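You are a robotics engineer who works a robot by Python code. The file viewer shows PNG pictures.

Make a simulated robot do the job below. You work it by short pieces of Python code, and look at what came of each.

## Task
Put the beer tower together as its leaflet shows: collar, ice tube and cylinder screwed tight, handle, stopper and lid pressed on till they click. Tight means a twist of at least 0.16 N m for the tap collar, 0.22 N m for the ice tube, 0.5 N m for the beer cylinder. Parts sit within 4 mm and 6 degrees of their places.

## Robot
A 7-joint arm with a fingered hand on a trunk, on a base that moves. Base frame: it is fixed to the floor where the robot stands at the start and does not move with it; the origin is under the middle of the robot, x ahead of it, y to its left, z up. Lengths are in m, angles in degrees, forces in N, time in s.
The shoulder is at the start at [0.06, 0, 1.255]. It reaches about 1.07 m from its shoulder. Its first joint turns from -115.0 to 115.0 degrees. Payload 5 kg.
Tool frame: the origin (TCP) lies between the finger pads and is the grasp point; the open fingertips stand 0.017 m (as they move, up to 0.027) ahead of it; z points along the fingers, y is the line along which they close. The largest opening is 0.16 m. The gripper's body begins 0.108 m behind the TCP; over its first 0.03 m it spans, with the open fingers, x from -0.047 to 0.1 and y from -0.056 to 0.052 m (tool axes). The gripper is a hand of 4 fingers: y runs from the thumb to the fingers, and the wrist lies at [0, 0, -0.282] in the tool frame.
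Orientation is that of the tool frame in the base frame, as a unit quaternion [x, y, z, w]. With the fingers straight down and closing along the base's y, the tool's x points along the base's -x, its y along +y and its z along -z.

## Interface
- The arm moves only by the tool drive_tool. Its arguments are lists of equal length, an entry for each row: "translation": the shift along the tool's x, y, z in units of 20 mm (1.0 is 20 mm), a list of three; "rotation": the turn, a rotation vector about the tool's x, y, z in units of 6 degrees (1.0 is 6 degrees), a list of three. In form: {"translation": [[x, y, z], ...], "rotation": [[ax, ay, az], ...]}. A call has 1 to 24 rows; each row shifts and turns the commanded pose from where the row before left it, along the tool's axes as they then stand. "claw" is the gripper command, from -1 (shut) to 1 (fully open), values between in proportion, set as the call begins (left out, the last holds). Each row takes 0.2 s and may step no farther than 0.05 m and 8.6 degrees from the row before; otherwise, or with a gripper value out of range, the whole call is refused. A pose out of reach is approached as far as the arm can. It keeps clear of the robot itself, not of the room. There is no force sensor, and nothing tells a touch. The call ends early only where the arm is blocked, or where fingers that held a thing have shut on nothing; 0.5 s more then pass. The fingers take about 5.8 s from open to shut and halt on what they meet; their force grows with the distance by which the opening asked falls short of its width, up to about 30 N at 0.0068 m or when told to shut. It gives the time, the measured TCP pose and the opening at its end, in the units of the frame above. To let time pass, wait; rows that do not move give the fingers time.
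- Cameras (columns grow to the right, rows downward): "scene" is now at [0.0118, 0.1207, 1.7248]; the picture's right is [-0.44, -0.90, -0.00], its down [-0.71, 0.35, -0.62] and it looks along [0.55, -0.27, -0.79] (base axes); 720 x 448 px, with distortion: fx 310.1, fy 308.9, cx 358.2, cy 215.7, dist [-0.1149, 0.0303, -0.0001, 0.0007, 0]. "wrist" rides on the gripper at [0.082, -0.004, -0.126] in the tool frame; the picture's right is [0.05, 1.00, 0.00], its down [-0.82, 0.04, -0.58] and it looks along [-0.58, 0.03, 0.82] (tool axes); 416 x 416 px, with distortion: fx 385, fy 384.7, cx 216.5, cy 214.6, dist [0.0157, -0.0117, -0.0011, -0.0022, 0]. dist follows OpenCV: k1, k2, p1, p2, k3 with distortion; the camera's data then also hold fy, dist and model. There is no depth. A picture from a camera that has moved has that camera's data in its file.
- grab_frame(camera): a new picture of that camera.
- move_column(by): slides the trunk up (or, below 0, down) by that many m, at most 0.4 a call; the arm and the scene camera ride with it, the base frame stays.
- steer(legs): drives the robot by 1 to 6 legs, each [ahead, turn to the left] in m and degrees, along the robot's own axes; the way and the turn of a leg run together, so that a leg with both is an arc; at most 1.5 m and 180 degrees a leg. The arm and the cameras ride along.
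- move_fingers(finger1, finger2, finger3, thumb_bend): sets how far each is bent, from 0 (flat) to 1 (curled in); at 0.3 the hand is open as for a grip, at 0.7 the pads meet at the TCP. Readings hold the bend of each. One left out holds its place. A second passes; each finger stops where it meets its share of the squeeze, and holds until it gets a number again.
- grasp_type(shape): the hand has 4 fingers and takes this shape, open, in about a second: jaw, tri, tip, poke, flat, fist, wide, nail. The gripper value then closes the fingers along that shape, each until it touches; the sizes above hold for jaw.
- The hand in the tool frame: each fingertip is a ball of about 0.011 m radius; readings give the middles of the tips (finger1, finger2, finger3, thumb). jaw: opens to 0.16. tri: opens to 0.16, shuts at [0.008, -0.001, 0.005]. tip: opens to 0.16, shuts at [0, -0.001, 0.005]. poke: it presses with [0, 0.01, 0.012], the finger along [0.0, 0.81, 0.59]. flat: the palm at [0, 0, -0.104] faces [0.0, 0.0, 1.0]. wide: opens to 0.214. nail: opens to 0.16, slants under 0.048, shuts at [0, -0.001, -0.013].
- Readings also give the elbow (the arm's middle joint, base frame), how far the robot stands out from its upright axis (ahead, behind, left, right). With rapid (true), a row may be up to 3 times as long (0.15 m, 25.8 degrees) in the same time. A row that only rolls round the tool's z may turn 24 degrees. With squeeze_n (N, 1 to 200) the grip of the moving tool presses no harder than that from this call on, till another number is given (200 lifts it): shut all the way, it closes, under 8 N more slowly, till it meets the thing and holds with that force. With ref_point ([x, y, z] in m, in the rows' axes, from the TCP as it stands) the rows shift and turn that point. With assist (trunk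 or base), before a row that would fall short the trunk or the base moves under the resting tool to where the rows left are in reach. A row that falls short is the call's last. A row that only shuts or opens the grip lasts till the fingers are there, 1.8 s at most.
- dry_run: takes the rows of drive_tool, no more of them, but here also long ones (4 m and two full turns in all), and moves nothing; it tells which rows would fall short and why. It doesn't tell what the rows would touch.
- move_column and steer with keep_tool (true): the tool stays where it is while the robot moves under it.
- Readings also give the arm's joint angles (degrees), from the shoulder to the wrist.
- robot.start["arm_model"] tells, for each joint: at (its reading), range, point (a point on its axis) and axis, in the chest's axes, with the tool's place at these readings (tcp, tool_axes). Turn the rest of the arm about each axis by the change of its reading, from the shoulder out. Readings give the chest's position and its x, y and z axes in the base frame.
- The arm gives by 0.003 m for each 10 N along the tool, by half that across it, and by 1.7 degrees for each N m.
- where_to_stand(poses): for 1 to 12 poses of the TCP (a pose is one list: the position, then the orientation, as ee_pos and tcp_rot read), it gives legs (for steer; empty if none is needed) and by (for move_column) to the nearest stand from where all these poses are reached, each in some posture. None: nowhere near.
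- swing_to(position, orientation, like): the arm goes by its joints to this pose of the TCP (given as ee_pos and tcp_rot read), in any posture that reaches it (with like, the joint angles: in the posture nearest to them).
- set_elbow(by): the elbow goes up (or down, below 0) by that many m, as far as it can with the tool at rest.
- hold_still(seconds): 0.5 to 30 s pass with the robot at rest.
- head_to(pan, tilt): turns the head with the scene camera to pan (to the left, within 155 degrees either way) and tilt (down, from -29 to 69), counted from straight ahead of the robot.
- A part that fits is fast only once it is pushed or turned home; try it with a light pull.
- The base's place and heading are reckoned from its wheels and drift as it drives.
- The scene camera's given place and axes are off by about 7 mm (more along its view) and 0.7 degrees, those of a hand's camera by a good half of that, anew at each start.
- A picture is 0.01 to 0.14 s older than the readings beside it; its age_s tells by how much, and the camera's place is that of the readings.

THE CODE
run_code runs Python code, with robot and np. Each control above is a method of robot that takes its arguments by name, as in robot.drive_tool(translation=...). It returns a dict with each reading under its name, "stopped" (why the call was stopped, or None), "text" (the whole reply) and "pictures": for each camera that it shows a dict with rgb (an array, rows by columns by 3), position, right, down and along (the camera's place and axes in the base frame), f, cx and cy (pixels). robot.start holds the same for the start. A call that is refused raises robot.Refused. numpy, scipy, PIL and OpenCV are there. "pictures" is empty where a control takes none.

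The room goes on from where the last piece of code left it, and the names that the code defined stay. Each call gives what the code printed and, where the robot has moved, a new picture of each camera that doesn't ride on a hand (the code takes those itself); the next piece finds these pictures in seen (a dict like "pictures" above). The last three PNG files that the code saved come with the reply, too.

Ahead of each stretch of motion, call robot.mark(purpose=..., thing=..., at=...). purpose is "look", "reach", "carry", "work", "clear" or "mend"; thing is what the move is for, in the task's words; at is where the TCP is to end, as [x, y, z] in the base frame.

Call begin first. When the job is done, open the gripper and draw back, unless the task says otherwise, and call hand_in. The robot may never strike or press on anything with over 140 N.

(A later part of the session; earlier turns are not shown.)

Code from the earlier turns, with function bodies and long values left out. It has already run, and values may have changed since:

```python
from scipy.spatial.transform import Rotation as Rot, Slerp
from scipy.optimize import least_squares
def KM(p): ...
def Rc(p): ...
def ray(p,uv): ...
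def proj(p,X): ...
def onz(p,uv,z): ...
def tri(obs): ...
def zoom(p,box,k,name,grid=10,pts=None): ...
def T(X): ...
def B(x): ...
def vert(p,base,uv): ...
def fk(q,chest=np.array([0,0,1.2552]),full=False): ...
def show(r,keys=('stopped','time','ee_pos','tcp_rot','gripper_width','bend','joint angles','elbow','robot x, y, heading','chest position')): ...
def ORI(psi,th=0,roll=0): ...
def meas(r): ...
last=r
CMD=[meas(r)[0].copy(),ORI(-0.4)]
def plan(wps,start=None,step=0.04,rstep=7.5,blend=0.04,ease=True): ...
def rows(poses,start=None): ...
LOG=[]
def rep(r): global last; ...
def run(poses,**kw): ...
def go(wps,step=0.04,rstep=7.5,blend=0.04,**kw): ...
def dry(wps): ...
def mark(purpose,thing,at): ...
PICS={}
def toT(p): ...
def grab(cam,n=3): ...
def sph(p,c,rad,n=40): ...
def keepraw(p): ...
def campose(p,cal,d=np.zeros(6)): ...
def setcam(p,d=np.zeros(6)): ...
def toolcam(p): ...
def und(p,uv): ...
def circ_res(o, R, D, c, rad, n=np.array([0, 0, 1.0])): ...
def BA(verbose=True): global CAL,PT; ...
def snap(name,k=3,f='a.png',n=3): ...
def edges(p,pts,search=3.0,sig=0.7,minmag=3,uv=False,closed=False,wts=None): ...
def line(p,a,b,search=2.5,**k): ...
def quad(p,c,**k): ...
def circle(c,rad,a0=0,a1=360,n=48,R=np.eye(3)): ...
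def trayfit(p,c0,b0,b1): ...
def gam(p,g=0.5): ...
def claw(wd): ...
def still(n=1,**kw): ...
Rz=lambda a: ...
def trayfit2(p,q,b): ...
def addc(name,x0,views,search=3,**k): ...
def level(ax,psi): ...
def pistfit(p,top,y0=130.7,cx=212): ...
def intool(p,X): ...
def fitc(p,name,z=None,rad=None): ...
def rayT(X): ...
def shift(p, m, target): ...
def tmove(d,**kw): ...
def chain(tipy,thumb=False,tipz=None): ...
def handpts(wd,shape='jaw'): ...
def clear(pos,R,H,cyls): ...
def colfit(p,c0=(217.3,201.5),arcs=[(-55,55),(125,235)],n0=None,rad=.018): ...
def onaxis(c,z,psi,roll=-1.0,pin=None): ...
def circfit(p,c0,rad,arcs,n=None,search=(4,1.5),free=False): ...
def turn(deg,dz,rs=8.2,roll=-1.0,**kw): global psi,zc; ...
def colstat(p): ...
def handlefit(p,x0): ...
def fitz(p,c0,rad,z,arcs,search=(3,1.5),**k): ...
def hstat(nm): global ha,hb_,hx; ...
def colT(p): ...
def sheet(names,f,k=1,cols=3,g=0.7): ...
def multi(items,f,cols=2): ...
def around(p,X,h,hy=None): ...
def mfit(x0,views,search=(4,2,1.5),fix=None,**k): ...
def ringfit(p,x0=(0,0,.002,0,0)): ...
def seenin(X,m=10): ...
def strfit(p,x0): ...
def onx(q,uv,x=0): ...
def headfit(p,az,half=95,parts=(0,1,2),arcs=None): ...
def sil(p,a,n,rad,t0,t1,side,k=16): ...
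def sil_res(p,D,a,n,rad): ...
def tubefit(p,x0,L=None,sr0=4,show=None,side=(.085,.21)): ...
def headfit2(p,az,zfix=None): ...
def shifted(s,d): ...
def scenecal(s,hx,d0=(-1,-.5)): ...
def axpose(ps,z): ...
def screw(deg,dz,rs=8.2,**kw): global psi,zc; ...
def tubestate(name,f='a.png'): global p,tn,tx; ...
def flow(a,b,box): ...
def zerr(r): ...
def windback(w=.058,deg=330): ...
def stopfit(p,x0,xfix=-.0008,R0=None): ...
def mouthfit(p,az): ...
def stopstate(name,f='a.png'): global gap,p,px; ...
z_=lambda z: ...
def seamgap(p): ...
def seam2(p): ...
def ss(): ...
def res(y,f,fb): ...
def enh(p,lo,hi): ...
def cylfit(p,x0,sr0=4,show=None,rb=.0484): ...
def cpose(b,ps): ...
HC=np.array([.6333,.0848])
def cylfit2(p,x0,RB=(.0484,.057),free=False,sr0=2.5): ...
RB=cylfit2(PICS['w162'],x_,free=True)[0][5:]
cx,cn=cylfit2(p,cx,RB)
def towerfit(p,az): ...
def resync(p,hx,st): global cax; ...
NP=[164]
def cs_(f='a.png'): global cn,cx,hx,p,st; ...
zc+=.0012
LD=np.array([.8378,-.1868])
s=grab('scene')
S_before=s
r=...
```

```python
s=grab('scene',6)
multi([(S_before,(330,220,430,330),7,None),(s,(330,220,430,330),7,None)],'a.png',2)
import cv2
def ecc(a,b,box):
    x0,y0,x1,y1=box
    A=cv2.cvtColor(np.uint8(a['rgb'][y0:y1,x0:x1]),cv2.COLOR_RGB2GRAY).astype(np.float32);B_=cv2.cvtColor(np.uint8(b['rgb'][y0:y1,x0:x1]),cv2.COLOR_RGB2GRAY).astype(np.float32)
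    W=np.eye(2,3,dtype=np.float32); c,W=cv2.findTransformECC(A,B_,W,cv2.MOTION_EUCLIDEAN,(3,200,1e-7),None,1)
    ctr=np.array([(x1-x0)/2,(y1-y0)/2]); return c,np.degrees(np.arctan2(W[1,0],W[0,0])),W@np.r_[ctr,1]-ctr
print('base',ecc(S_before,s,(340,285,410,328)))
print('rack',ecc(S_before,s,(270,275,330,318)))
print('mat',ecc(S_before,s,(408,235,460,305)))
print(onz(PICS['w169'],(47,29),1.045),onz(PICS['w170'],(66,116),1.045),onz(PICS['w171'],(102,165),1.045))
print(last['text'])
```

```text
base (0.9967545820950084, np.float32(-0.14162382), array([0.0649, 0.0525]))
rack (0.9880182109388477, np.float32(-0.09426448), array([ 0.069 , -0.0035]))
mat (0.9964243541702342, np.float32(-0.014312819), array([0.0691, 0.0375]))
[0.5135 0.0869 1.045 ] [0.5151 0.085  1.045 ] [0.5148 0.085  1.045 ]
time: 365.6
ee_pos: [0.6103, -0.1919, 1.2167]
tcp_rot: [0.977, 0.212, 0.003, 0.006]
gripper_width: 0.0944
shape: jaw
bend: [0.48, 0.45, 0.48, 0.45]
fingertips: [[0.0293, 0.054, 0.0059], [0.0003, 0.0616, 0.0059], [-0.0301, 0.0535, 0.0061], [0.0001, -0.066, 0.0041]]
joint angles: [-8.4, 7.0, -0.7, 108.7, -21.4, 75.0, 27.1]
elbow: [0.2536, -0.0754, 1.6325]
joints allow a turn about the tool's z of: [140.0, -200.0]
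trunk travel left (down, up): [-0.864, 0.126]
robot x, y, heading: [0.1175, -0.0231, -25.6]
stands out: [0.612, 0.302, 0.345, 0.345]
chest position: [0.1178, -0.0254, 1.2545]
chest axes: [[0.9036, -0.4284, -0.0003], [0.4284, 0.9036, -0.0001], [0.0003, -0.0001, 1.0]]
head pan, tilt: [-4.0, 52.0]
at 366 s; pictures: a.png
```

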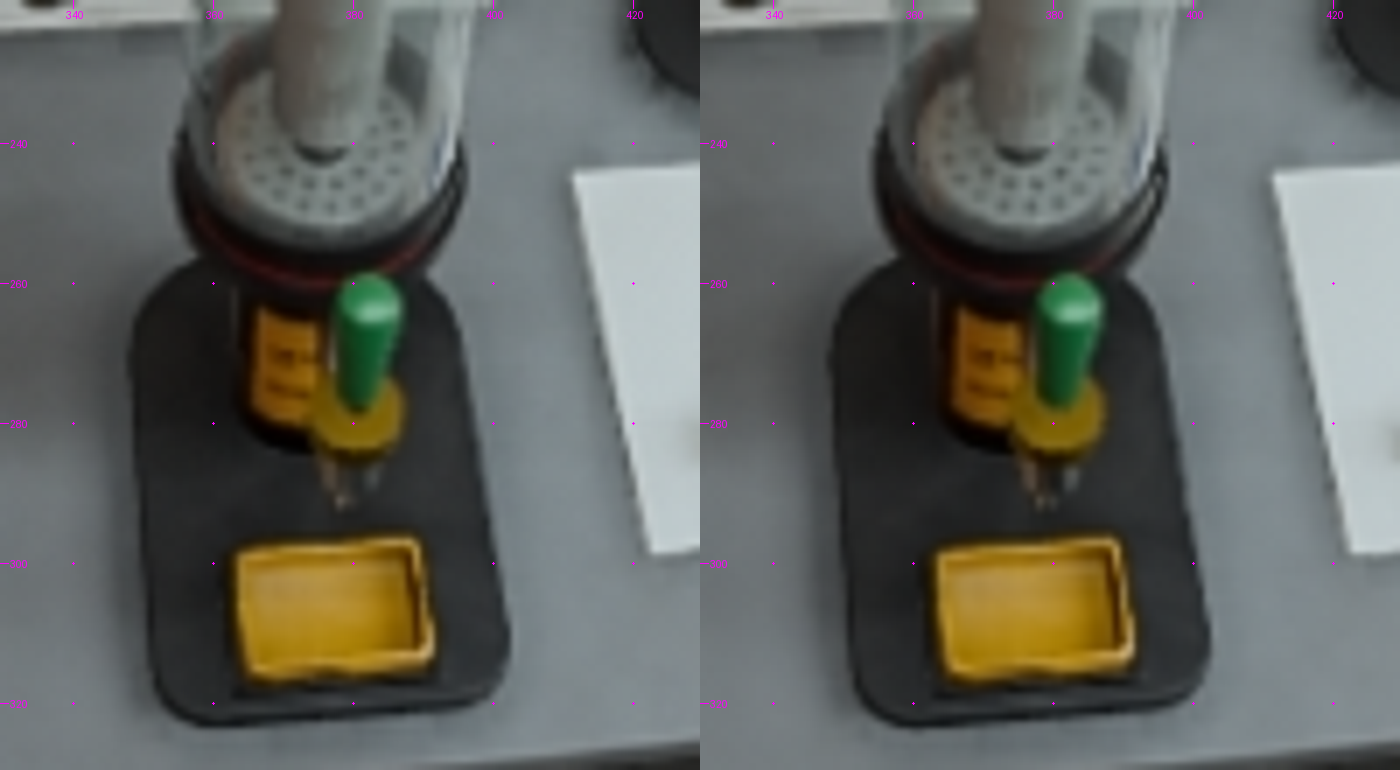

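```python
mark('work','beer cylinder',axpose(226,zc)[0])
r=screw(2,0); print('zerr',zerr(r))
cs_('a.png')
s=grab('scene',6); print('base',ecc(S_before,s,(340,285,410,328)),'mat',ecc(S_before,s,(408,235,460,305)))
```

```text
t 366.1 stop None pos [0.6341 0.084  1.2167] err mm [ 0.1 -0.4 -0.1] rot err [-0.1  -0.27  2.2 ] w 0.0944 q [-8.5, 7.0, -0.7, 108.7, -21.4, 75.0, 28.4] elbow [0.2617 0.0388 1.6325] chest z 1.2545
psi 226.0 zc 1.2288 [0.054, 0.0616, 0.0535, -0.066] [140.0, -200.0]
zerr 2.204525456932317
cyl top [-0.0003 -0.001  -0.0129] tilt [ 0.5495 -0.2056] bottom [-0.0013 -0.0037  0.2671] [0.0482 0.0575] 0.19 [26, 35, 14, 21]
circ [0.6343 0.0844 1.2069] n 31 med 0.23
fitz [0.6336 0.0838 0.0228] 31 0.2
head [0.6339 0.0838] 0.16 77 stopper [0.6336 0.0838 1.2069]
circ [0.6345 0.0844 1.2072] n 31 med 0.18
  -> w172 bottom [ 0.0006 -0.0005 -0.0115] top-stopper [-0.0007 -0.0008  0.0225] pic err [ 0.8 -1.3 -0. ] [-0.09 -0.21  2.22]
base (0.9981799653616185, np.float32(-0.05032874), array([0.0245, 0.0545])) mat (0.9989451471556653, np.float32(-0.04042961), array([-0.0048,  0.0195]))
at 366 s; pictures: scene, a.png
```

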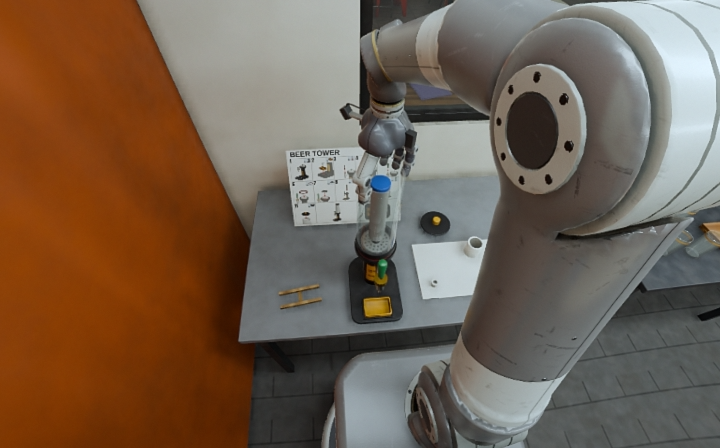

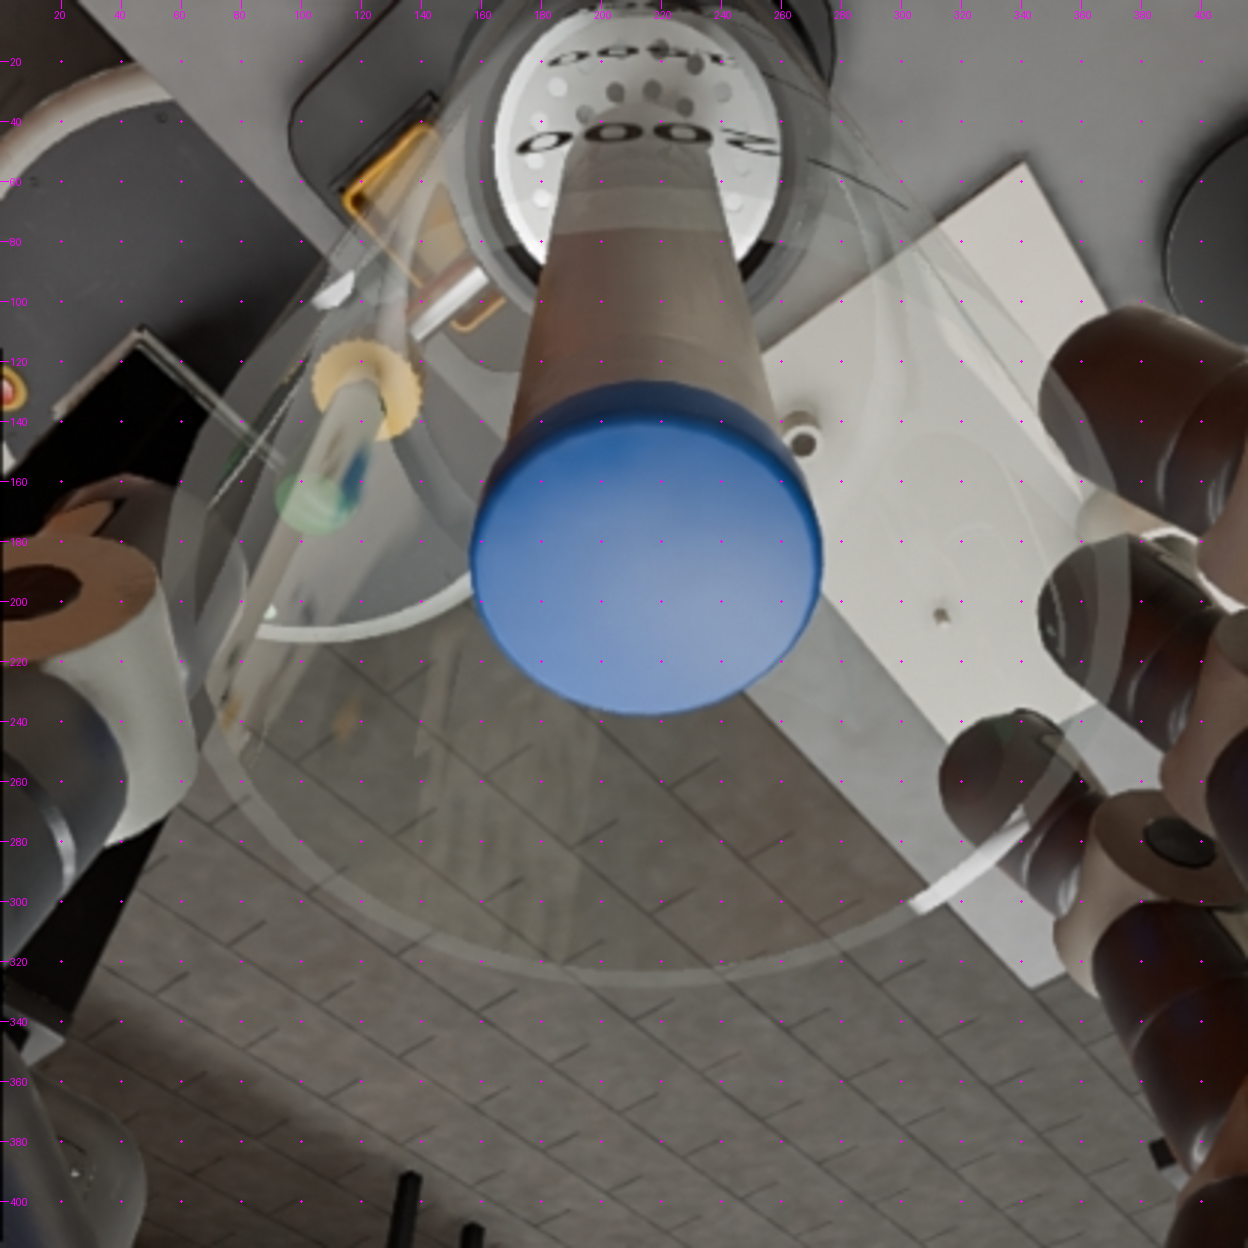

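```python
pm,Rm=meas(last); CT=pm+Rm@cx[:3]; print('cyl top (arm coords)',CT)
for t,pc,Rc_,rr in LOG:
    if pc[0]>.7 and pc[2]<.8: print(t,pc,T(rr['elbow']),rr['joint angles'],rr['chest position'][2])
RL=ORI(226,0,-2)
wp=[z_(1.275),([.765,-.09,1.27],RL),([*LD,1.05],RL),([*LD,.85],RL)]
P=plan(wp,blend=.05)
H=handpts(.16,'tip')
for pos,R in P: print(pos.round(3),clear(pos,R,H,[(*HC,.95,1.23,.056),(.702,-.294,.72,.787,.028),(.90,-.03,.72,.99,.03),(.95,-.03,.72,.99,.03)]).round(3))
```

```text
cyl top (arm coords) [0.633  0.0845 1.2296]
11.4 [0.775 0.03  0.785] [ 0.5476 -0.0478  1.3555] [10.8, 69.4, 1.1, 78.8, 19.9, 50.8, 125.1] 1.2563
14.0 [0.7817 0.0556 0.7425] [ 0.5587 -0.0188  1.3096] [6.2, 76.2, -1.0, 70.7, 18.2, 53.8, 128.5] 1.2563
15.2 [0.7817 0.0556 0.7425] [ 0.559  -0.0175  1.3084] [6.3, 76.1, -1.0, 70.7, 18.3, 53.8, 128.5] 1.2564
[0.634 0.084 1.236] [0.019 0.514 0.283 0.308]
[0.638 0.079 1.263] [0.029 0.535 0.306 0.328]
[0.655 0.056 1.273] [0.026 0.536 0.307 0.327]
[0.68  0.024 1.273] [0.026 0.524 0.295 0.317]
[ 0.703 -0.007  1.272] [0.024 0.513 0.288 0.309]
[ 0.726 -0.037  1.272] [0.024 0.505 0.285 0.303]
[ 0.748 -0.067  1.268] [0.042 0.497 0.283 0.298]
[ 0.766 -0.091  1.254] [0.063 0.481 0.274 0.287]
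[ 0.779 -0.109  1.227] [0.084 0.455 0.254 0.266]
[ 0.79  -0.124  1.193] [0.102 0.423 0.23  0.242]
[ 0.801 -0.138  1.16 ] [0.12  0.393 0.203 0.221]
[ 0.813 -0.153  1.126] [0.139 0.364 0.175 0.205]
[ 0.824 -0.168  1.093] [0.157 0.332 0.15  0.189]
[ 0.832 -0.18   1.058] [0.172 0.298 0.131 0.172]
[ 0.837 -0.186  1.022] [0.18  0.265 0.119 0.157]
[ 0.838 -0.187  0.984] [0.181 0.234 0.112 0.124]
[ 0.838 -0.187  0.946] [0.181 0.206 0.082 0.094]
[ 0.838 -0.187  0.907] [0.187 0.182 0.055 0.07 ]
[ 0.838 -0.187  0.869] [0.193 0.162 0.041 0.059]
[ 0.838 -0.187  0.85 ] [0.196 0.155 0.041 0.059]
at 366 s; pictures: none, as the robot has not moved
```

```python
mark('clear','beer cylinder',z_(1.275)[0])
r=robot.grasp_type(shape='tip'); rep(r)
p=snap('w%d'%NP[0],f='b.png'); NP[0]+=1
try:
    cx2,cn2=cylfit2(p,cx,RB,sr0=3); pm,Rm=meas(r); CT2=pm+Rm@cx2[:3]; print('free cyl top',CT2,'cmd based',CMD[0]+CMD[1]@cx2[:3])
except Exception as e: print(e)
RL=ORI(210,0,-2)
mark('reach','lid',[*LD,.76])
P=plan([z_(1.275),([.765,-.09,1.27],RL),([*LD,1.05],RL),([*LD,.80],RL)],blend=.05)
run(P[:3])
r=run(P[3:],claw=claw(.05))
p=snap('w%d'%NP[0],f='a.png'); NP[0]+=1; print(NP[0]-1, r['fingertips'])
```

```text
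t 367.0 stop None pos [0.6315 0.0851 1.2172] err mm [-2.5  0.7  0.4] rot err [-0.07 -0.11  0.43] w 0.1594 q [-8.7, 7.0, -0.8, 108.8, -21.4, 75.0, 30.3] elbow [0.2617 0.0388 1.6325] chest z 1.2559
cyl top [ 0.0004 -0.0002 -0.0132] tilt [ 0.5216 -0.1395] bottom [-0.0003 -0.0028  0.2668] [0.0482 0.0575] 0.15 [26, 36, 14, 20]
free cyl top [0.6315 0.0856 1.2304] cmd based [0.6341 0.0849 1.23  ]
t 368.9 stop None pos [0.6573 0.0547 1.2723] err mm [ 1.  -0.1 -1.3] rot err [0.21 0.17 0.39] w 0.159 q [-6.3, 7.9, -2.8, 99.3, -25.0, 86.0, 24.7] elbow [0.2673 0.0336 1.6316] chest z 1.2559
t 373.1 stop None pos [ 0.838  -0.1878  0.8012] err mm [ 0.2 -1.   1.2] rot err [0.   0.11 0.39] w 0.0501 q [12.6, 73.2, -8.5, 61.9, -3.7, 51.3, 23.8] elbow [ 0.5483 -0.0645  1.3279] chest z 1.2561
174 [[0.0295, 0.1167, -0.0081], [0.0, 0.0351, 0.0055], [-0.0299, 0.1244, -0.0138], [0.0, -0.0378, 0.0043]]
at 373 s; pictures: scene, b.png, a.png
```

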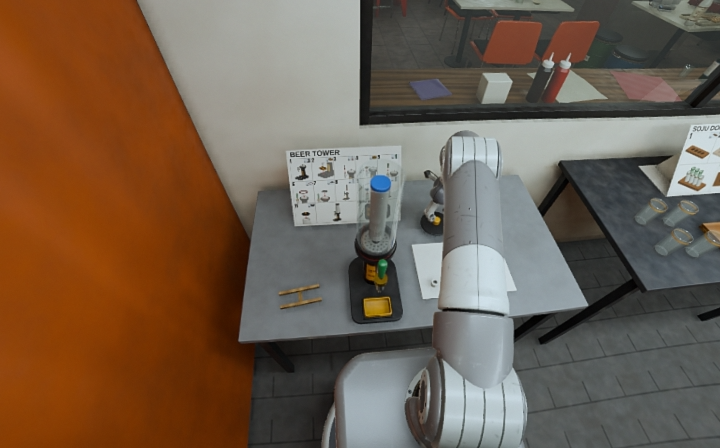

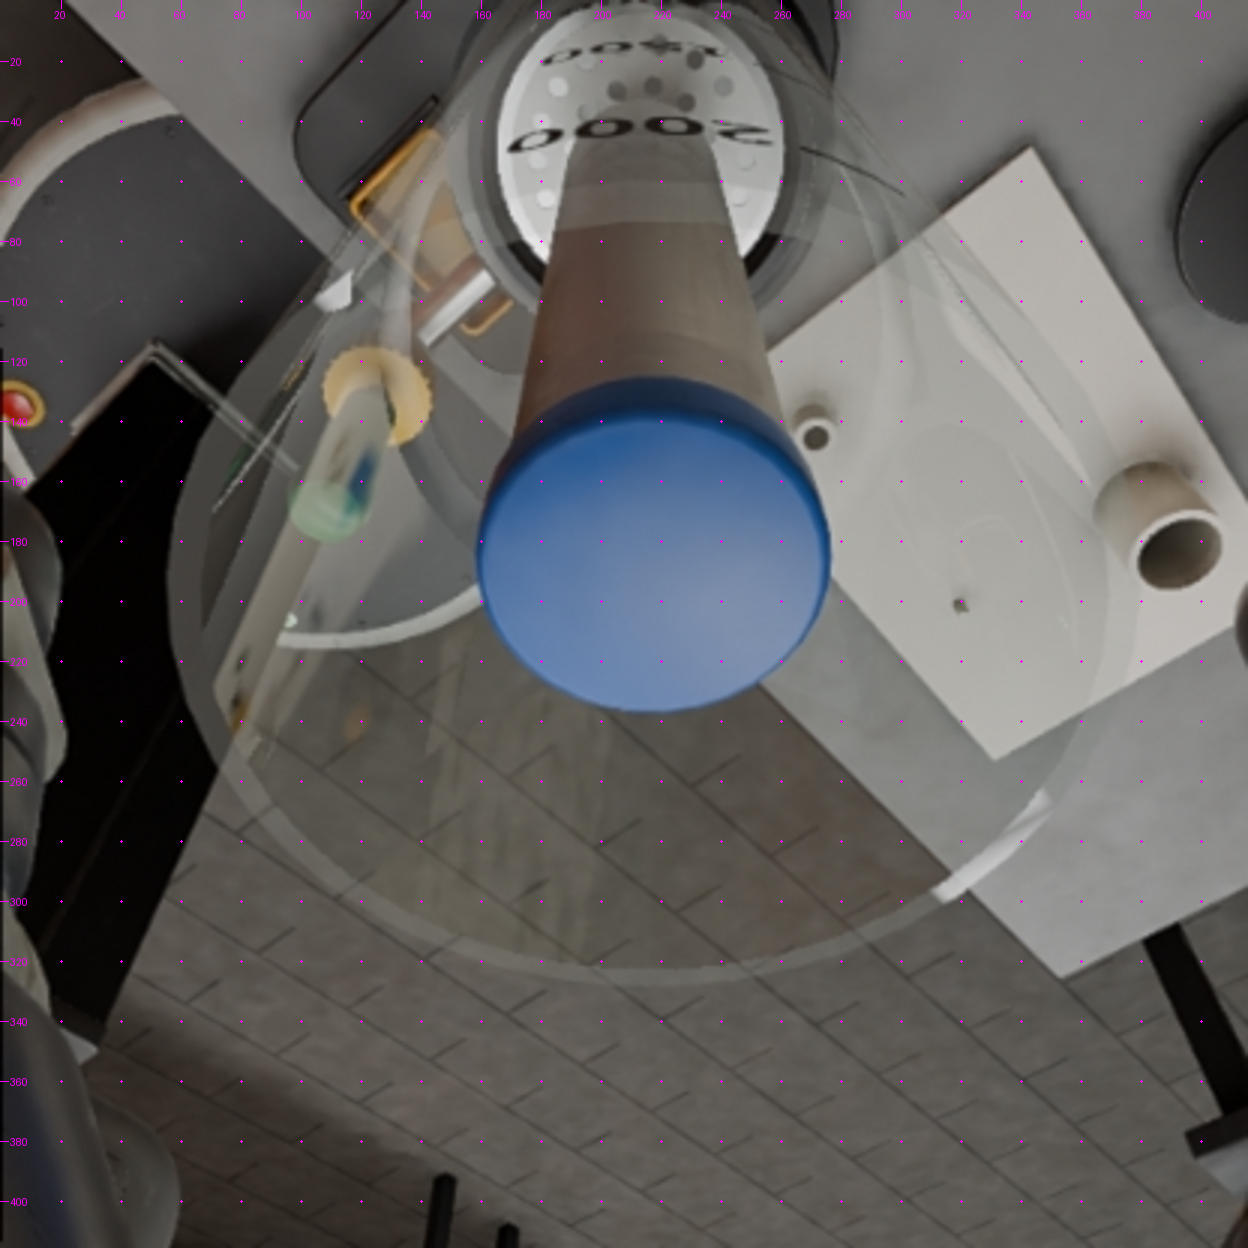

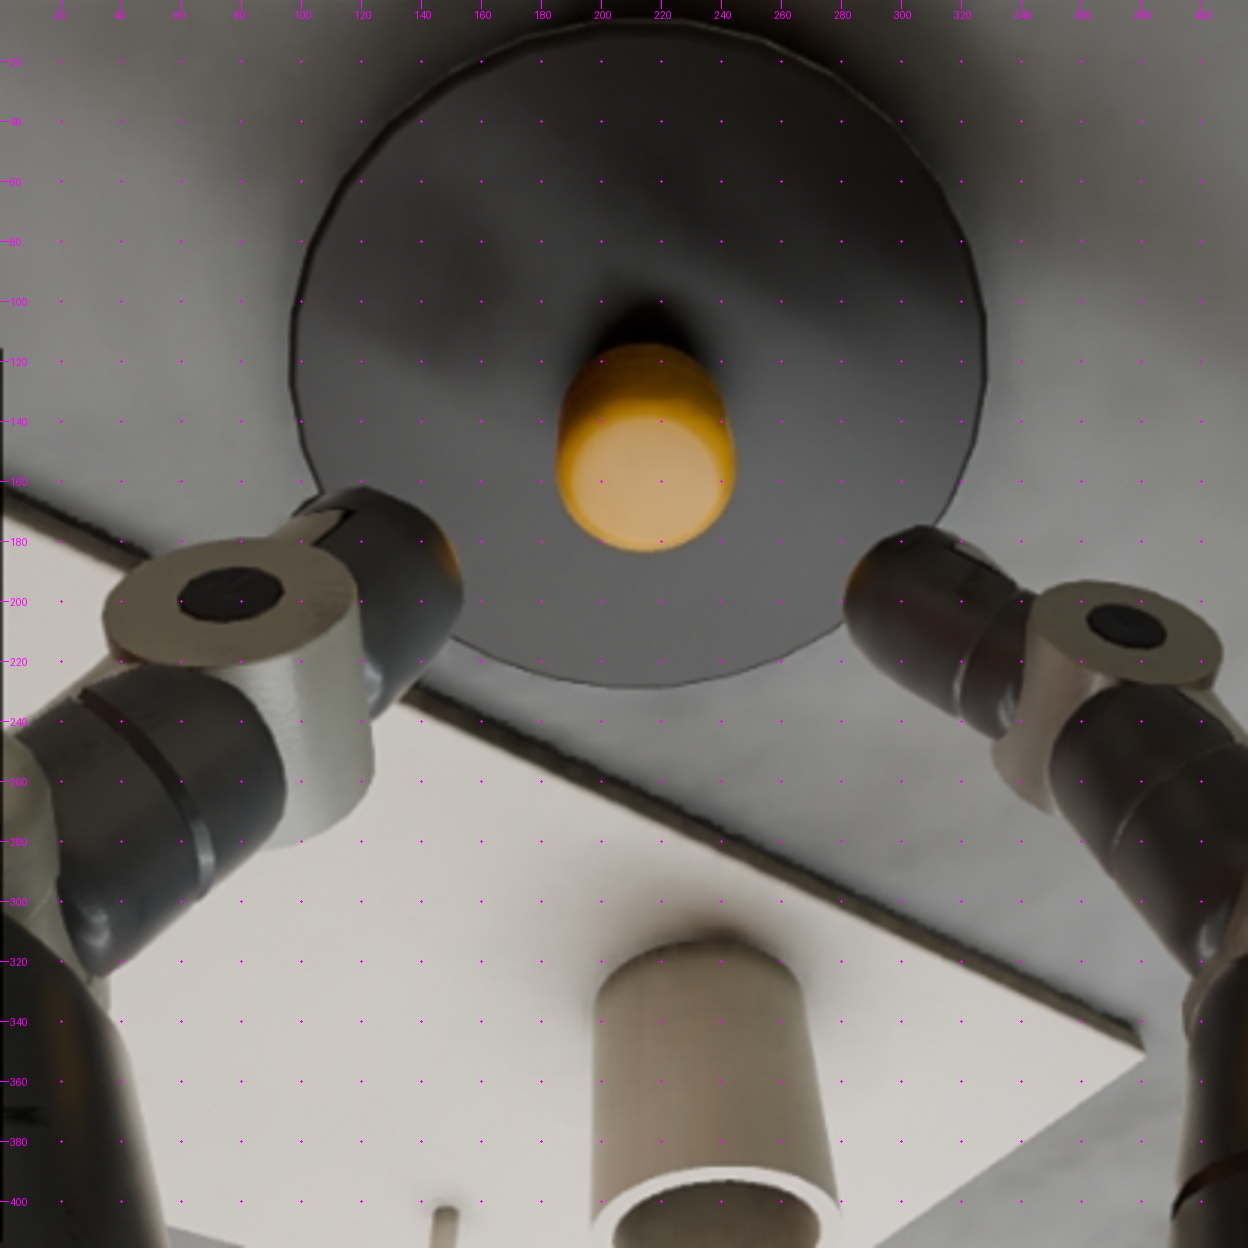

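```python
p=PICS['w174']; tp,tR=p['tool']; print('pic err',(tp-CMD[0])*1e3,np.degrees(Rot.from_matrix(tR@CMD[1].T).as_rotvec()))
ld=mfit([*LD,.738,.0587],{'w174':[(30+60,30+115),(30+150,30+210),(30+245,30+300)],'w110':[(230,370)],'w111':[(200,400)],'w113':[(-60,150)],'w162':[(-130,50)]})
for rad in(.0575,.058,.0585,.059):
    d=circfit(p,ld,rad,[(30+60,30+115),(30+150,30+210),(30+245,30+300)],search=(3,1.5))
kt=vert(p,(214.5,160),d[:2]) if False else None
zoom(p,(170,95,260,195),10,'a.png',10,np.vstack([circle([*ld[:2],ld[2]],.014,-60,120,10),circle([*ld[:2],ld[2]+.024],.012,n=18),circle([*ld[:2],ld[2]+.022],.014,n=18)]))
zoom(p,(80,0,345,240),4,'b.png',20,circle(ld,ld[3],n=48))
```

```text
pic err [-0.9037 -2.3343  1.0839] [0.1681 0.0028 0.5131]
mfit [ 0.8379 -0.187   0.7389  0.058 ] {'w174': (31, 0.55), 'w110': (28, 0.33), 'w111': (40, 0.32), 'w113': (42, 0.21), 'w162': (36, 0.42)}
circ [ 0.8377 -0.1874  0.741 ] n 21 med 0.2
circ [ 0.8381 -0.1879  0.7414] n 26 med 0.1
circ [ 0.8376 -0.1883  0.7399] n 26 med 0.12
circ [ 0.837  -0.1887  0.7383] n 26 med 0.12
at 373 s; pictures: a.png, b.png
```

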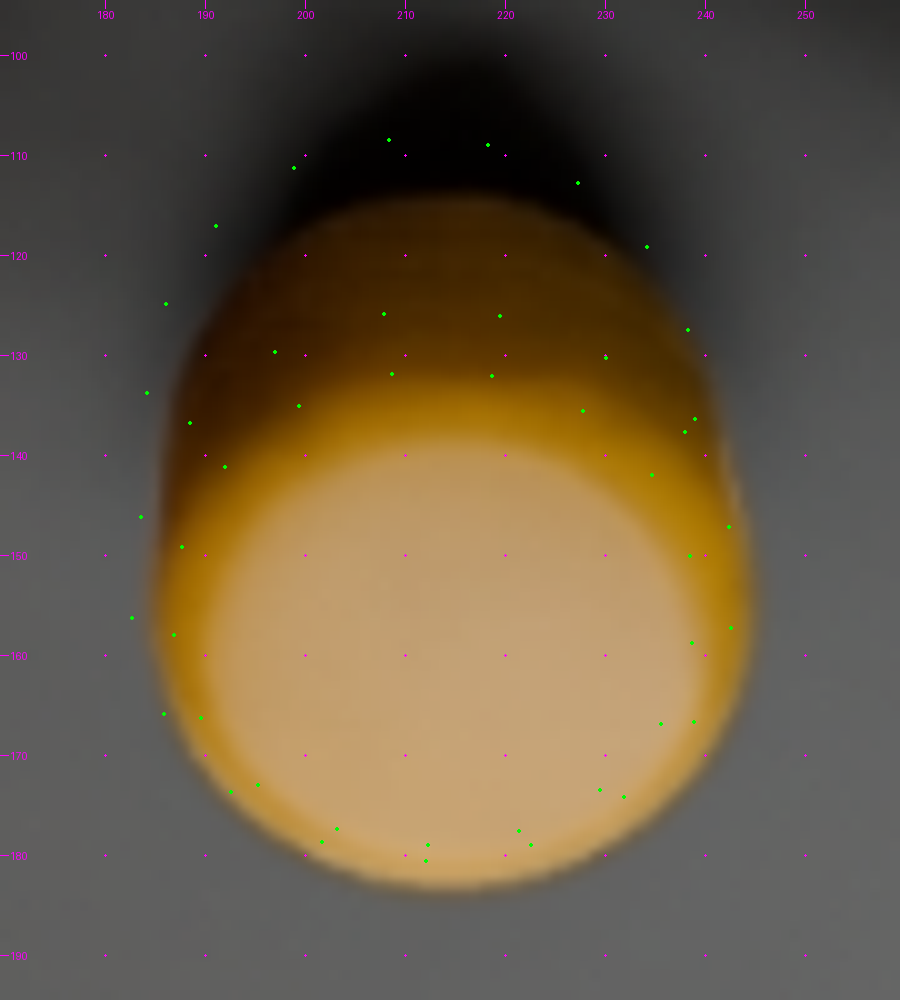

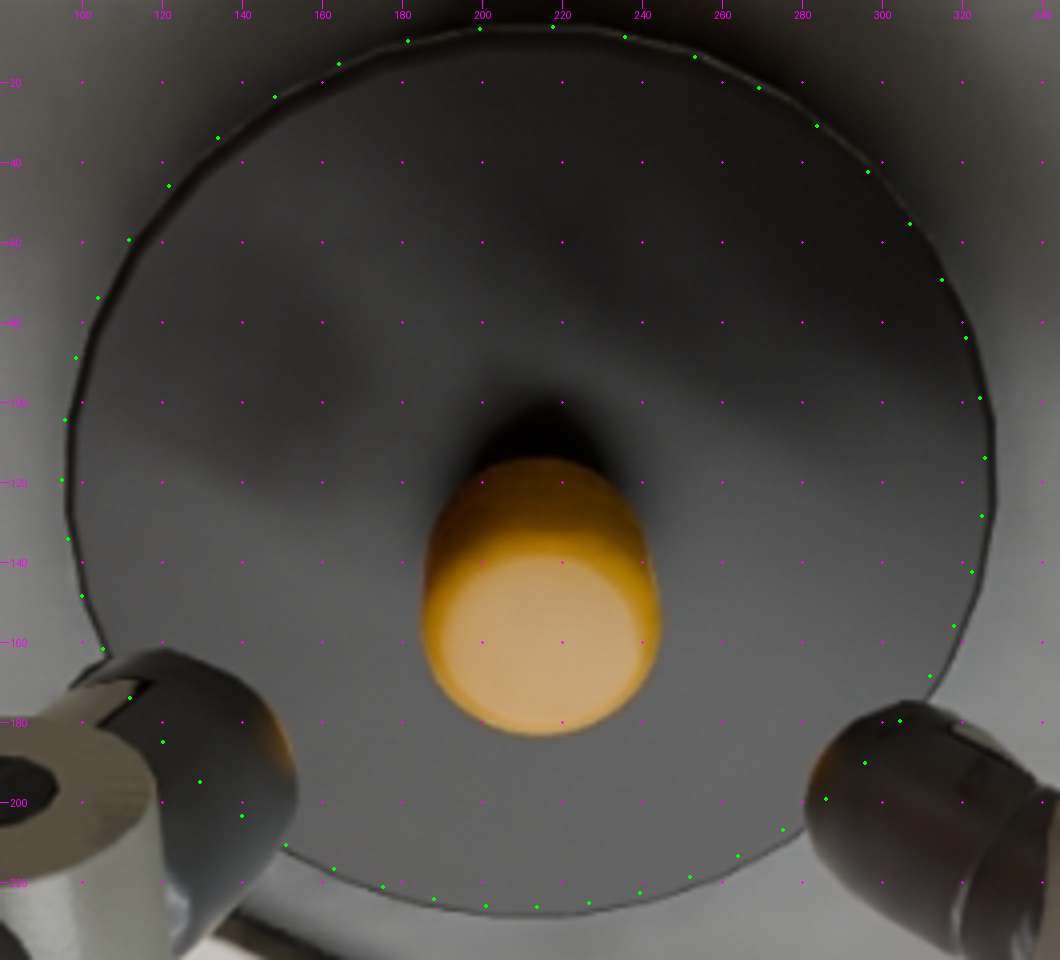

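```python
multi([(gam(p),(180,0,250,30),10,None),(gam(p),(85,95,125,135),10,None),(gam(p),(300,95,340,135),10,None),(gam(p),(180,210,250,240),10,None)],'a.png',2)
q=PICS['w39']; multi([(gam(q),(100,295,230,380),9,None)],'b.png',1)
```

```text
at 373 s; pictures: a.png, b.png
```

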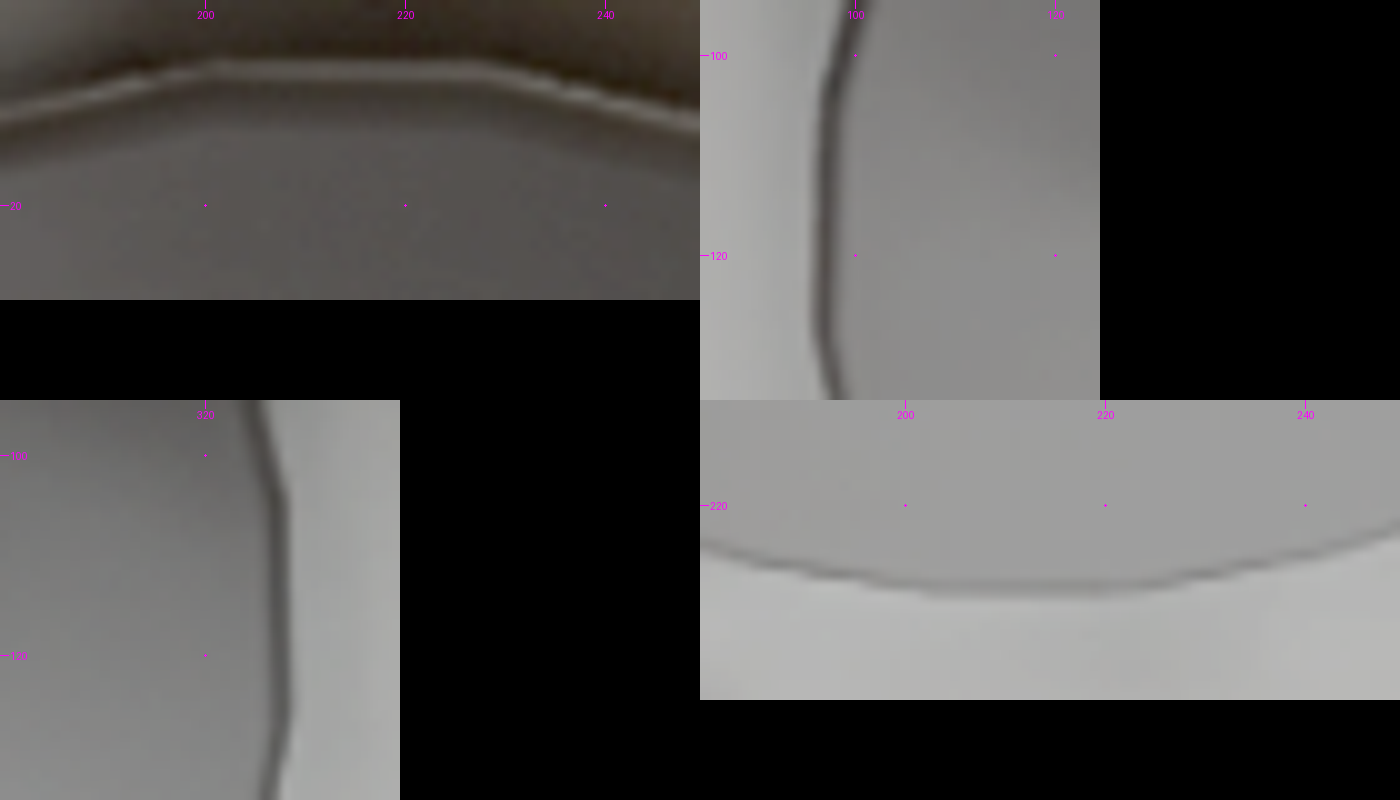

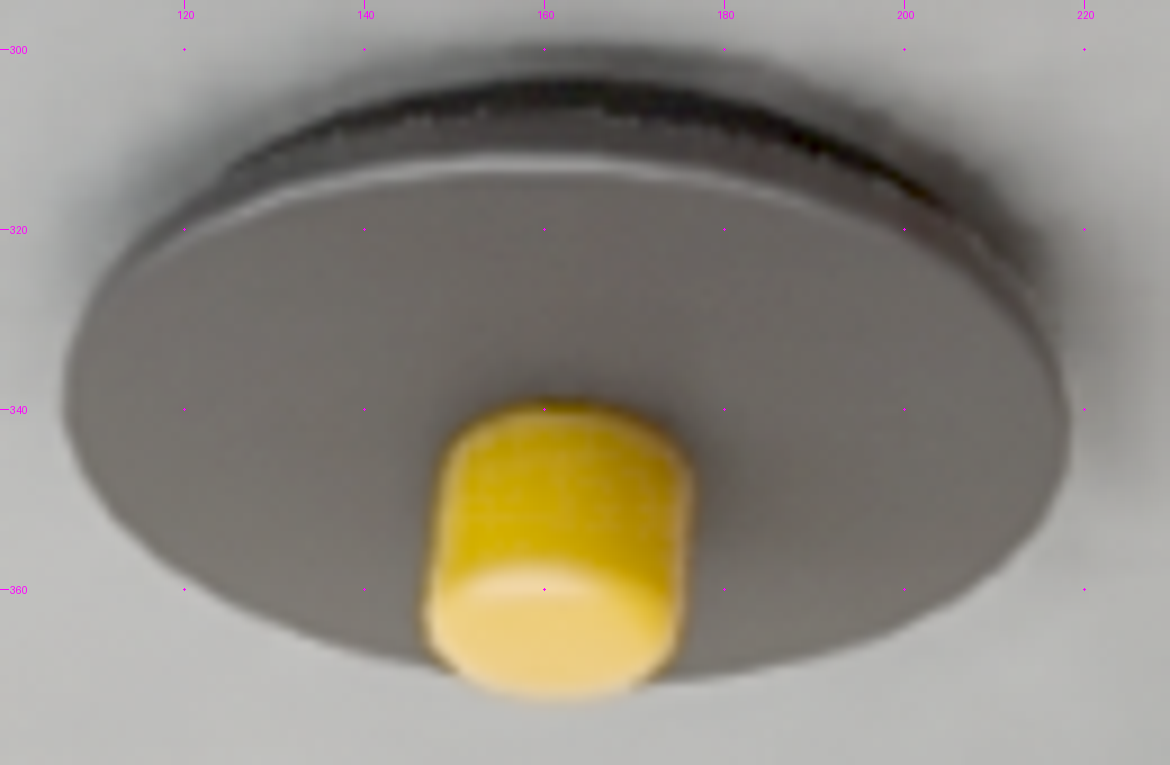

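```python
ARC=[(30+50,30+115),(30+150,30+210),(30+245,30+310)]
for rad in(.0582,.0587,.0592):
    d=circfit(p,[.8376,-.1883,.7399],.0585,ARC,search=(3,1.5))
    e=np.vstack([edges(p,circle(d,.0585,a,b,12),1.5) for a,b in ARC]); D=und(p,e)
    d=least_squares(lambda y:circ_res(p['position'],Rc(p),D,y,rad),d,x_scale=1e-3,loss='soft_l1',f_scale=.4).x
    kt=vert(p,(214.7,159.5),d[:2])
    print(rad,d,kt,'in CMD frame',CMD[0]+CMD[1]@tR.T@(d-tp))
# older side view: heights
q=PICS['w39']; d39=circfit(q,[.8494,-.1804,.738],.0585,[(np.degrees(np.arctan2(*(q['position']-[.8494,-.1804,0])[1::-1]))+a,np.degrees(np.arctan2(*(q['position']-[.8494,-.1804,0])[1::-1]))+b) for a,b in((80,160),(200,280))])
nd=q['position']-d39; nd[2]=0; nd/=np.linalg.norm(nd)
print(q['position'],'top edge',vert(q,(160,312.5),(d39+.058*nd)[:2]),'disc bottom',vert(q,(161,306.3),(d39+.058*nd)[:2]),'plug bottom',vert(q,(162,303.2),(d39+.051*nd)[:2]),'knob top',vert(q,(160.8,365.3),d39[:2]),'knob foot',vert(q,(162,339.5),(d39+.0135*nd)[:2]))
```

```text
circ [ 0.8376 -0.1883  0.7399] n 28 med 0.12
0.0582 [ 0.8379 -0.188   0.7409] [ 34.1899 -31.5857 100.6715] in CMD frame [ 0.8388 -0.1859  0.7398]
circ [ 0.8376 -0.1883  0.7399] n 28 med 0.12
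0.0587 [ 0.8374 -0.1884  0.7393] [ 34.1894 -31.5854 100.6701] in CMD frame [ 0.8383 -0.1863  0.7382]
circ [ 0.8376 -0.1883  0.7399] n 28 med 0.12
0.0592 [ 0.8368 -0.1888  0.7377] [ 34.1889 -31.5851 100.6687] in CMD frame [ 0.8377 -0.1867  0.7366]
circ [ 0.8492 -0.1801  0.7381] n 26 med 0.06
[ 0.4732 -0.148   0.9519] top edge [-94.2132 175.325  374.6034] disc bottom [-91.3965 170.1053 363.4885] plug bottom [-89.8758 167.2827 357.4905] knob top [-116.1048  215.8484  461.0254] knob foot [-105.0495  195.3747  417.3887]
at 373 s; pictures: none, as the robot has not moved
```

```python
print('top edge',vert(q,d39+.058*nd,(160,312.5)),'disc bottom',vert(q,d39+.058*nd,(161,306.3)),'plug bottom',vert(q,d39+.051*nd,(162,303.2)),'knob top',vert(q,d39,(160.8,365.3)),'knob foot',vert(q,d39+.0135*nd,(162,339.5)))
d=np.array([.8376,-.1883,.7399]); kt=vert(p,d,(214.7,159.5)); print(kt)
toC=lambda X: CMD[0]+CMD[1]@tR.T@(X-tp)
print(toC(d),toC(kt), 'tool',tR.T@(d-tp),tR.T@(kt-tp))
print(RL@np.array([[0,.025,.0057],[0,-.027,.0042]]).T)
for t,pc,Rc_,rr in LOG:
    if rr.get('shape')=='tip' and .015<rr['gripper_width']<.05: print(t,rr['gripper_width'],rr['fingertips'][1],rr['fingertips'][3])
```

```text
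top edge [ 0.7908 -0.1811  0.7385] disc bottom [ 0.7908 -0.1809  0.7315] plug bottom [ 0.7979 -0.181   0.7229] knob top [ 0.8492 -0.1802  0.7616] knob foot [ 0.8356 -0.1806  0.7408]
[ 0.8375 -0.1882  0.7643]
[ 0.8385 -0.1862  0.7388] [ 0.8384 -0.186   0.7632] tool [ 0.0009 -0.0023  0.0611] [ 0.001  -0.0017  0.0367]
[[ 0.0126 -0.0134]
 [-0.0218  0.0232]
 [-0.0048 -0.0051]]
38.7 0.0276 [0.0003, 0.0232, 0.0057] [0.0001, -0.0266, 0.0038]
39.8 0.0213 [0.0, 0.0184, 0.0061] [-0.0001, -0.0221, 0.0032]
62.6 0.0486 [-0.0005, 0.0336, 0.0055] [-0.0001, -0.0349, 0.004]
64.1 0.0329 [-0.0003, 0.0257, 0.0064] [-0.0003, -0.0292, 0.0037]
65.6 0.0325 [0.0001, 0.0249, 0.0044] [-0.0004, -0.0286, 0.0033]
66.9 0.0314 [0.0003, 0.0254, 0.0059] [-0.0004, -0.0286, 0.0033]
68.8 0.0326 [0.0003, 0.0254, 0.0059] [-0.0003, -0.0288, 0.0036]
71.3 0.0326 [0.0003, 0.0254, 0.0059] [-0.0003, -0.0288, 0.0036]
72.9 0.0326 [0.0003, 0.0254, 0.0059] [-0.0003, -0.0288, 0.0036]
73.9 0.0326 [0.0003, 0.0254, 0.0059] [-0.0003, -0.0288, 0.0036]
75.6 0.0326 [0.0003, 0.0254, 0.0059] [-0.0003, -0.0288, 0.0036]
76.6 0.0327 [0.0003, 0.0254, 0.0059] [-0.0003, -0.0288, 0.0036]
149.3 0.0413 [-0.0007, 0.0294, 0.0063] [-0.0001, -0.0329, 0.0039]
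150.5 0.0347 [0.0002, 0.0266, 0.0062] [-0.0004, -0.0282, 0.004]
152.2 0.018 [0.0, 0.0195, 0.0057] [-0.0005, -0.0207, 0.0037]
153.1 0.018 [0.0, 0.0195, 0.0057] [-0.0005, -0.0207, 0.0037]
156.2 0.0178 [0.0, 0.0195, 0.0057] [-0.0005, -0.0207, 0.0037]
157.4 0.0178 [0.0, 0.0195, 0.0057] [-0.0005, -0.0207, 0.0037]
158.6 0.0178 [0.0, 0.0195, 0.0057] [-0.0005, -0.0207, 0.0037]
160.1 0.0181 [0.0003, 0.0185, 0.0051] [-0.0001, -0.0199, 0.0023]
161.0 0.0198 [0.0004, 0.0188, 0.0052] [-0.0001, -0.0199, 0.0023]
162.4 0.0193 [-0.0003, 0.0178, 0.0058] [-0.0001, -0.0199, 0.0023]
163.6 0.0192 [0.0004, 0.0196, 0.005] [-0.0001, -0.0199, 0.0023]
164.6 0.0192 [0.0004, 0.0196, 0.005] [-0.0001, -0.0199, 0.0023]
165.6 0.0192 [0.0004, 0.0196, 0.005] [-0.0001, -0.0199, 0.0023]
166.8 0.0192 [0.0004, 0.0196, 0.005] [-0.0001, -0.0199, 0.0023]
168.0 0.0192 [0.0004, 0.0196, 0.005] [-0.0001, -0.0199, 0.0023]
169.3 0.0189 [-0.001, 0.0185, 0.0053] [-0.0001, -0.0199, 0.0023]
170.9 0.0232 [-0.0004, 0.0199, 0.0035] [-0.0002, -0.018, 0.0023]
172.6 0.0209 [0.0001, 0.0189, 0.0047] [-0.0001, -0.0189, 0.0032]
173.2 0.0198 [0.0001, 0.0189, 0.0047] [-0.0001, -0.0203, 0.003]
174.6 0.0208 [0.0001, 0.0189, 0.0047] [-0.0004, -0.0188, 0.0028]
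196.8 0.0362 [0.0002, 0.0277, 0.0057] [0.0004, -0.0315, 0.0034]
198.1 0.0361 [0.0002, 0.0277, 0.0057] [0.0004, -0.0315, 0.0034]
199.4 0.0236 [0.0004, 0.0184, 0.0049] [0.0007, -0.0236, 0.0034]
200.8 0.0155 [0.0, 0.0176, 0.0051] [0.0001, -0.0186, 0.004]
at 373 s; pictures: none, as the robot has not moved
```

```python
GL=np.array([.8384,-.1862,.7560])-RL@np.array([-.0003,-.0012,.005])
mark('reach','lid',GL)
r=go([(GL,RL)],step=.018,claw=claw(.04))
p=snap('w%d'%NP[0],f='b.png'); NP[0]+=1; tp,tR=p['tool']
d=circfit(p,[.8380,-.187,.7395],.0585,[(30+20,30+85),(30+160,30+200),(30+275,30+340)],search=(5,2,1.5)); print('disc in tool',tR.T@(d-tp), r['fingertips'])
```

```text
t 374.4 stop None pos [ 0.8398 -0.1882  0.7617] err mm [ 0.7 -1.3  0.7] rot err [0.05 0.   0.39] w 0.0391 q [12.8, 78.4, -8.3, 57.6, -3.2, 50.3, 24.4] elbow [ 0.5512 -0.0671  1.2975] chest z 1.2561
circ [ 0.8377 -0.1869  0.738 ] n 26 med 0.15
disc in tool [-0.0004 -0.0031  0.0221] [[0.0295, 0.1167, -0.0081], [0.0001, 0.0302, 0.0064], [-0.0303, 0.1235, -0.0133], [-0.0008, -0.0313, 0.0044]]
at 374 s; pictures: scene, b.png
```

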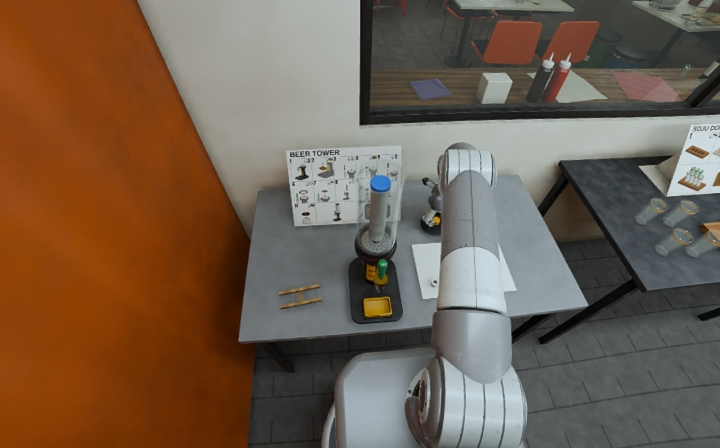

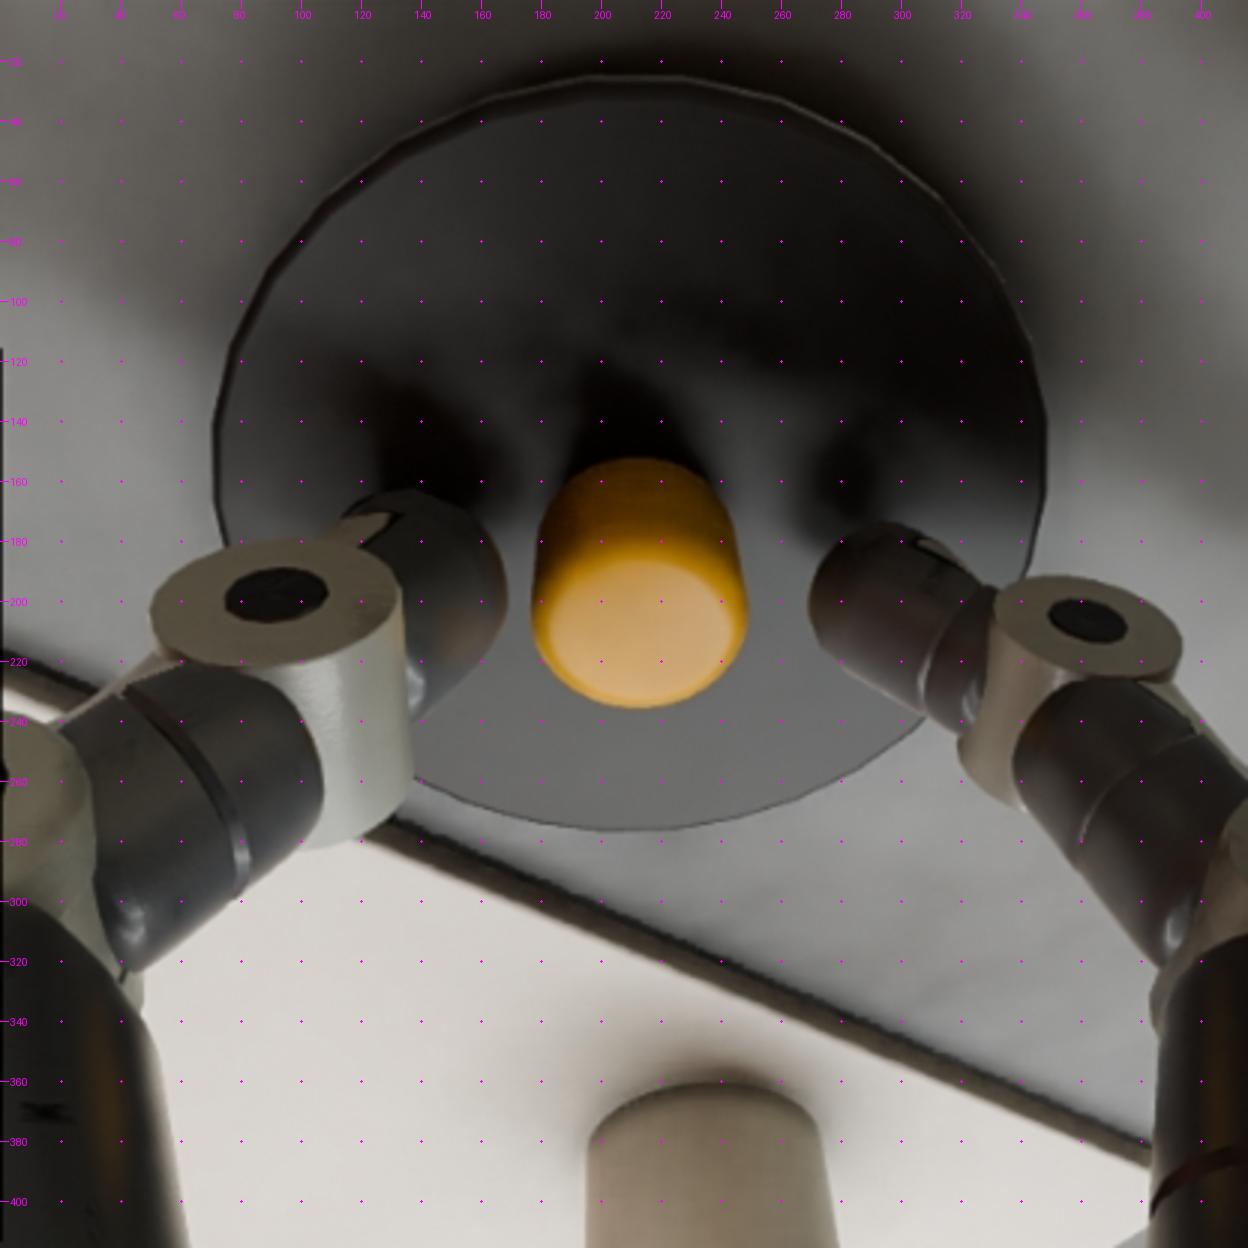

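```python
r=still(1,claw=claw(.012),squeeze_n=20); print(r['fingertips'])
p=snap('w%d'%NP[0],f='b.png'); NP[0]+=1; tp,tR=p['tool']
d=circfit(p,d,.0585,[(30+20,30+85),(30+160,30+200),(30+275,30+340)],search=(5,2,1.5)); print('disc in tool',tR.T@(d-tp))
```

```text
t 376.0 stop None pos [ 0.8398 -0.1882  0.7621] err mm [ 0.7 -1.3  1.1] rot err [0.   0.11 0.39] w 0.0252 q [12.8, 78.3, -8.3, 57.7, -3.2, 50.3, 24.4] elbow [ 0.5521 -0.0675  1.2952] chest z 1.2561
[[0.0296, 0.1026, 0.0009], [0.0, 0.021, 0.0056], [-0.0296, 0.1094, -0.0019], [-0.0003, -0.0244, 0.0027]]
circ [ 0.8392 -0.1887  0.7398] n 26 med 0.18
disc in tool [-0.0002 -0.0008  0.0207]
at 376 s; pictures: scene, b.png
```

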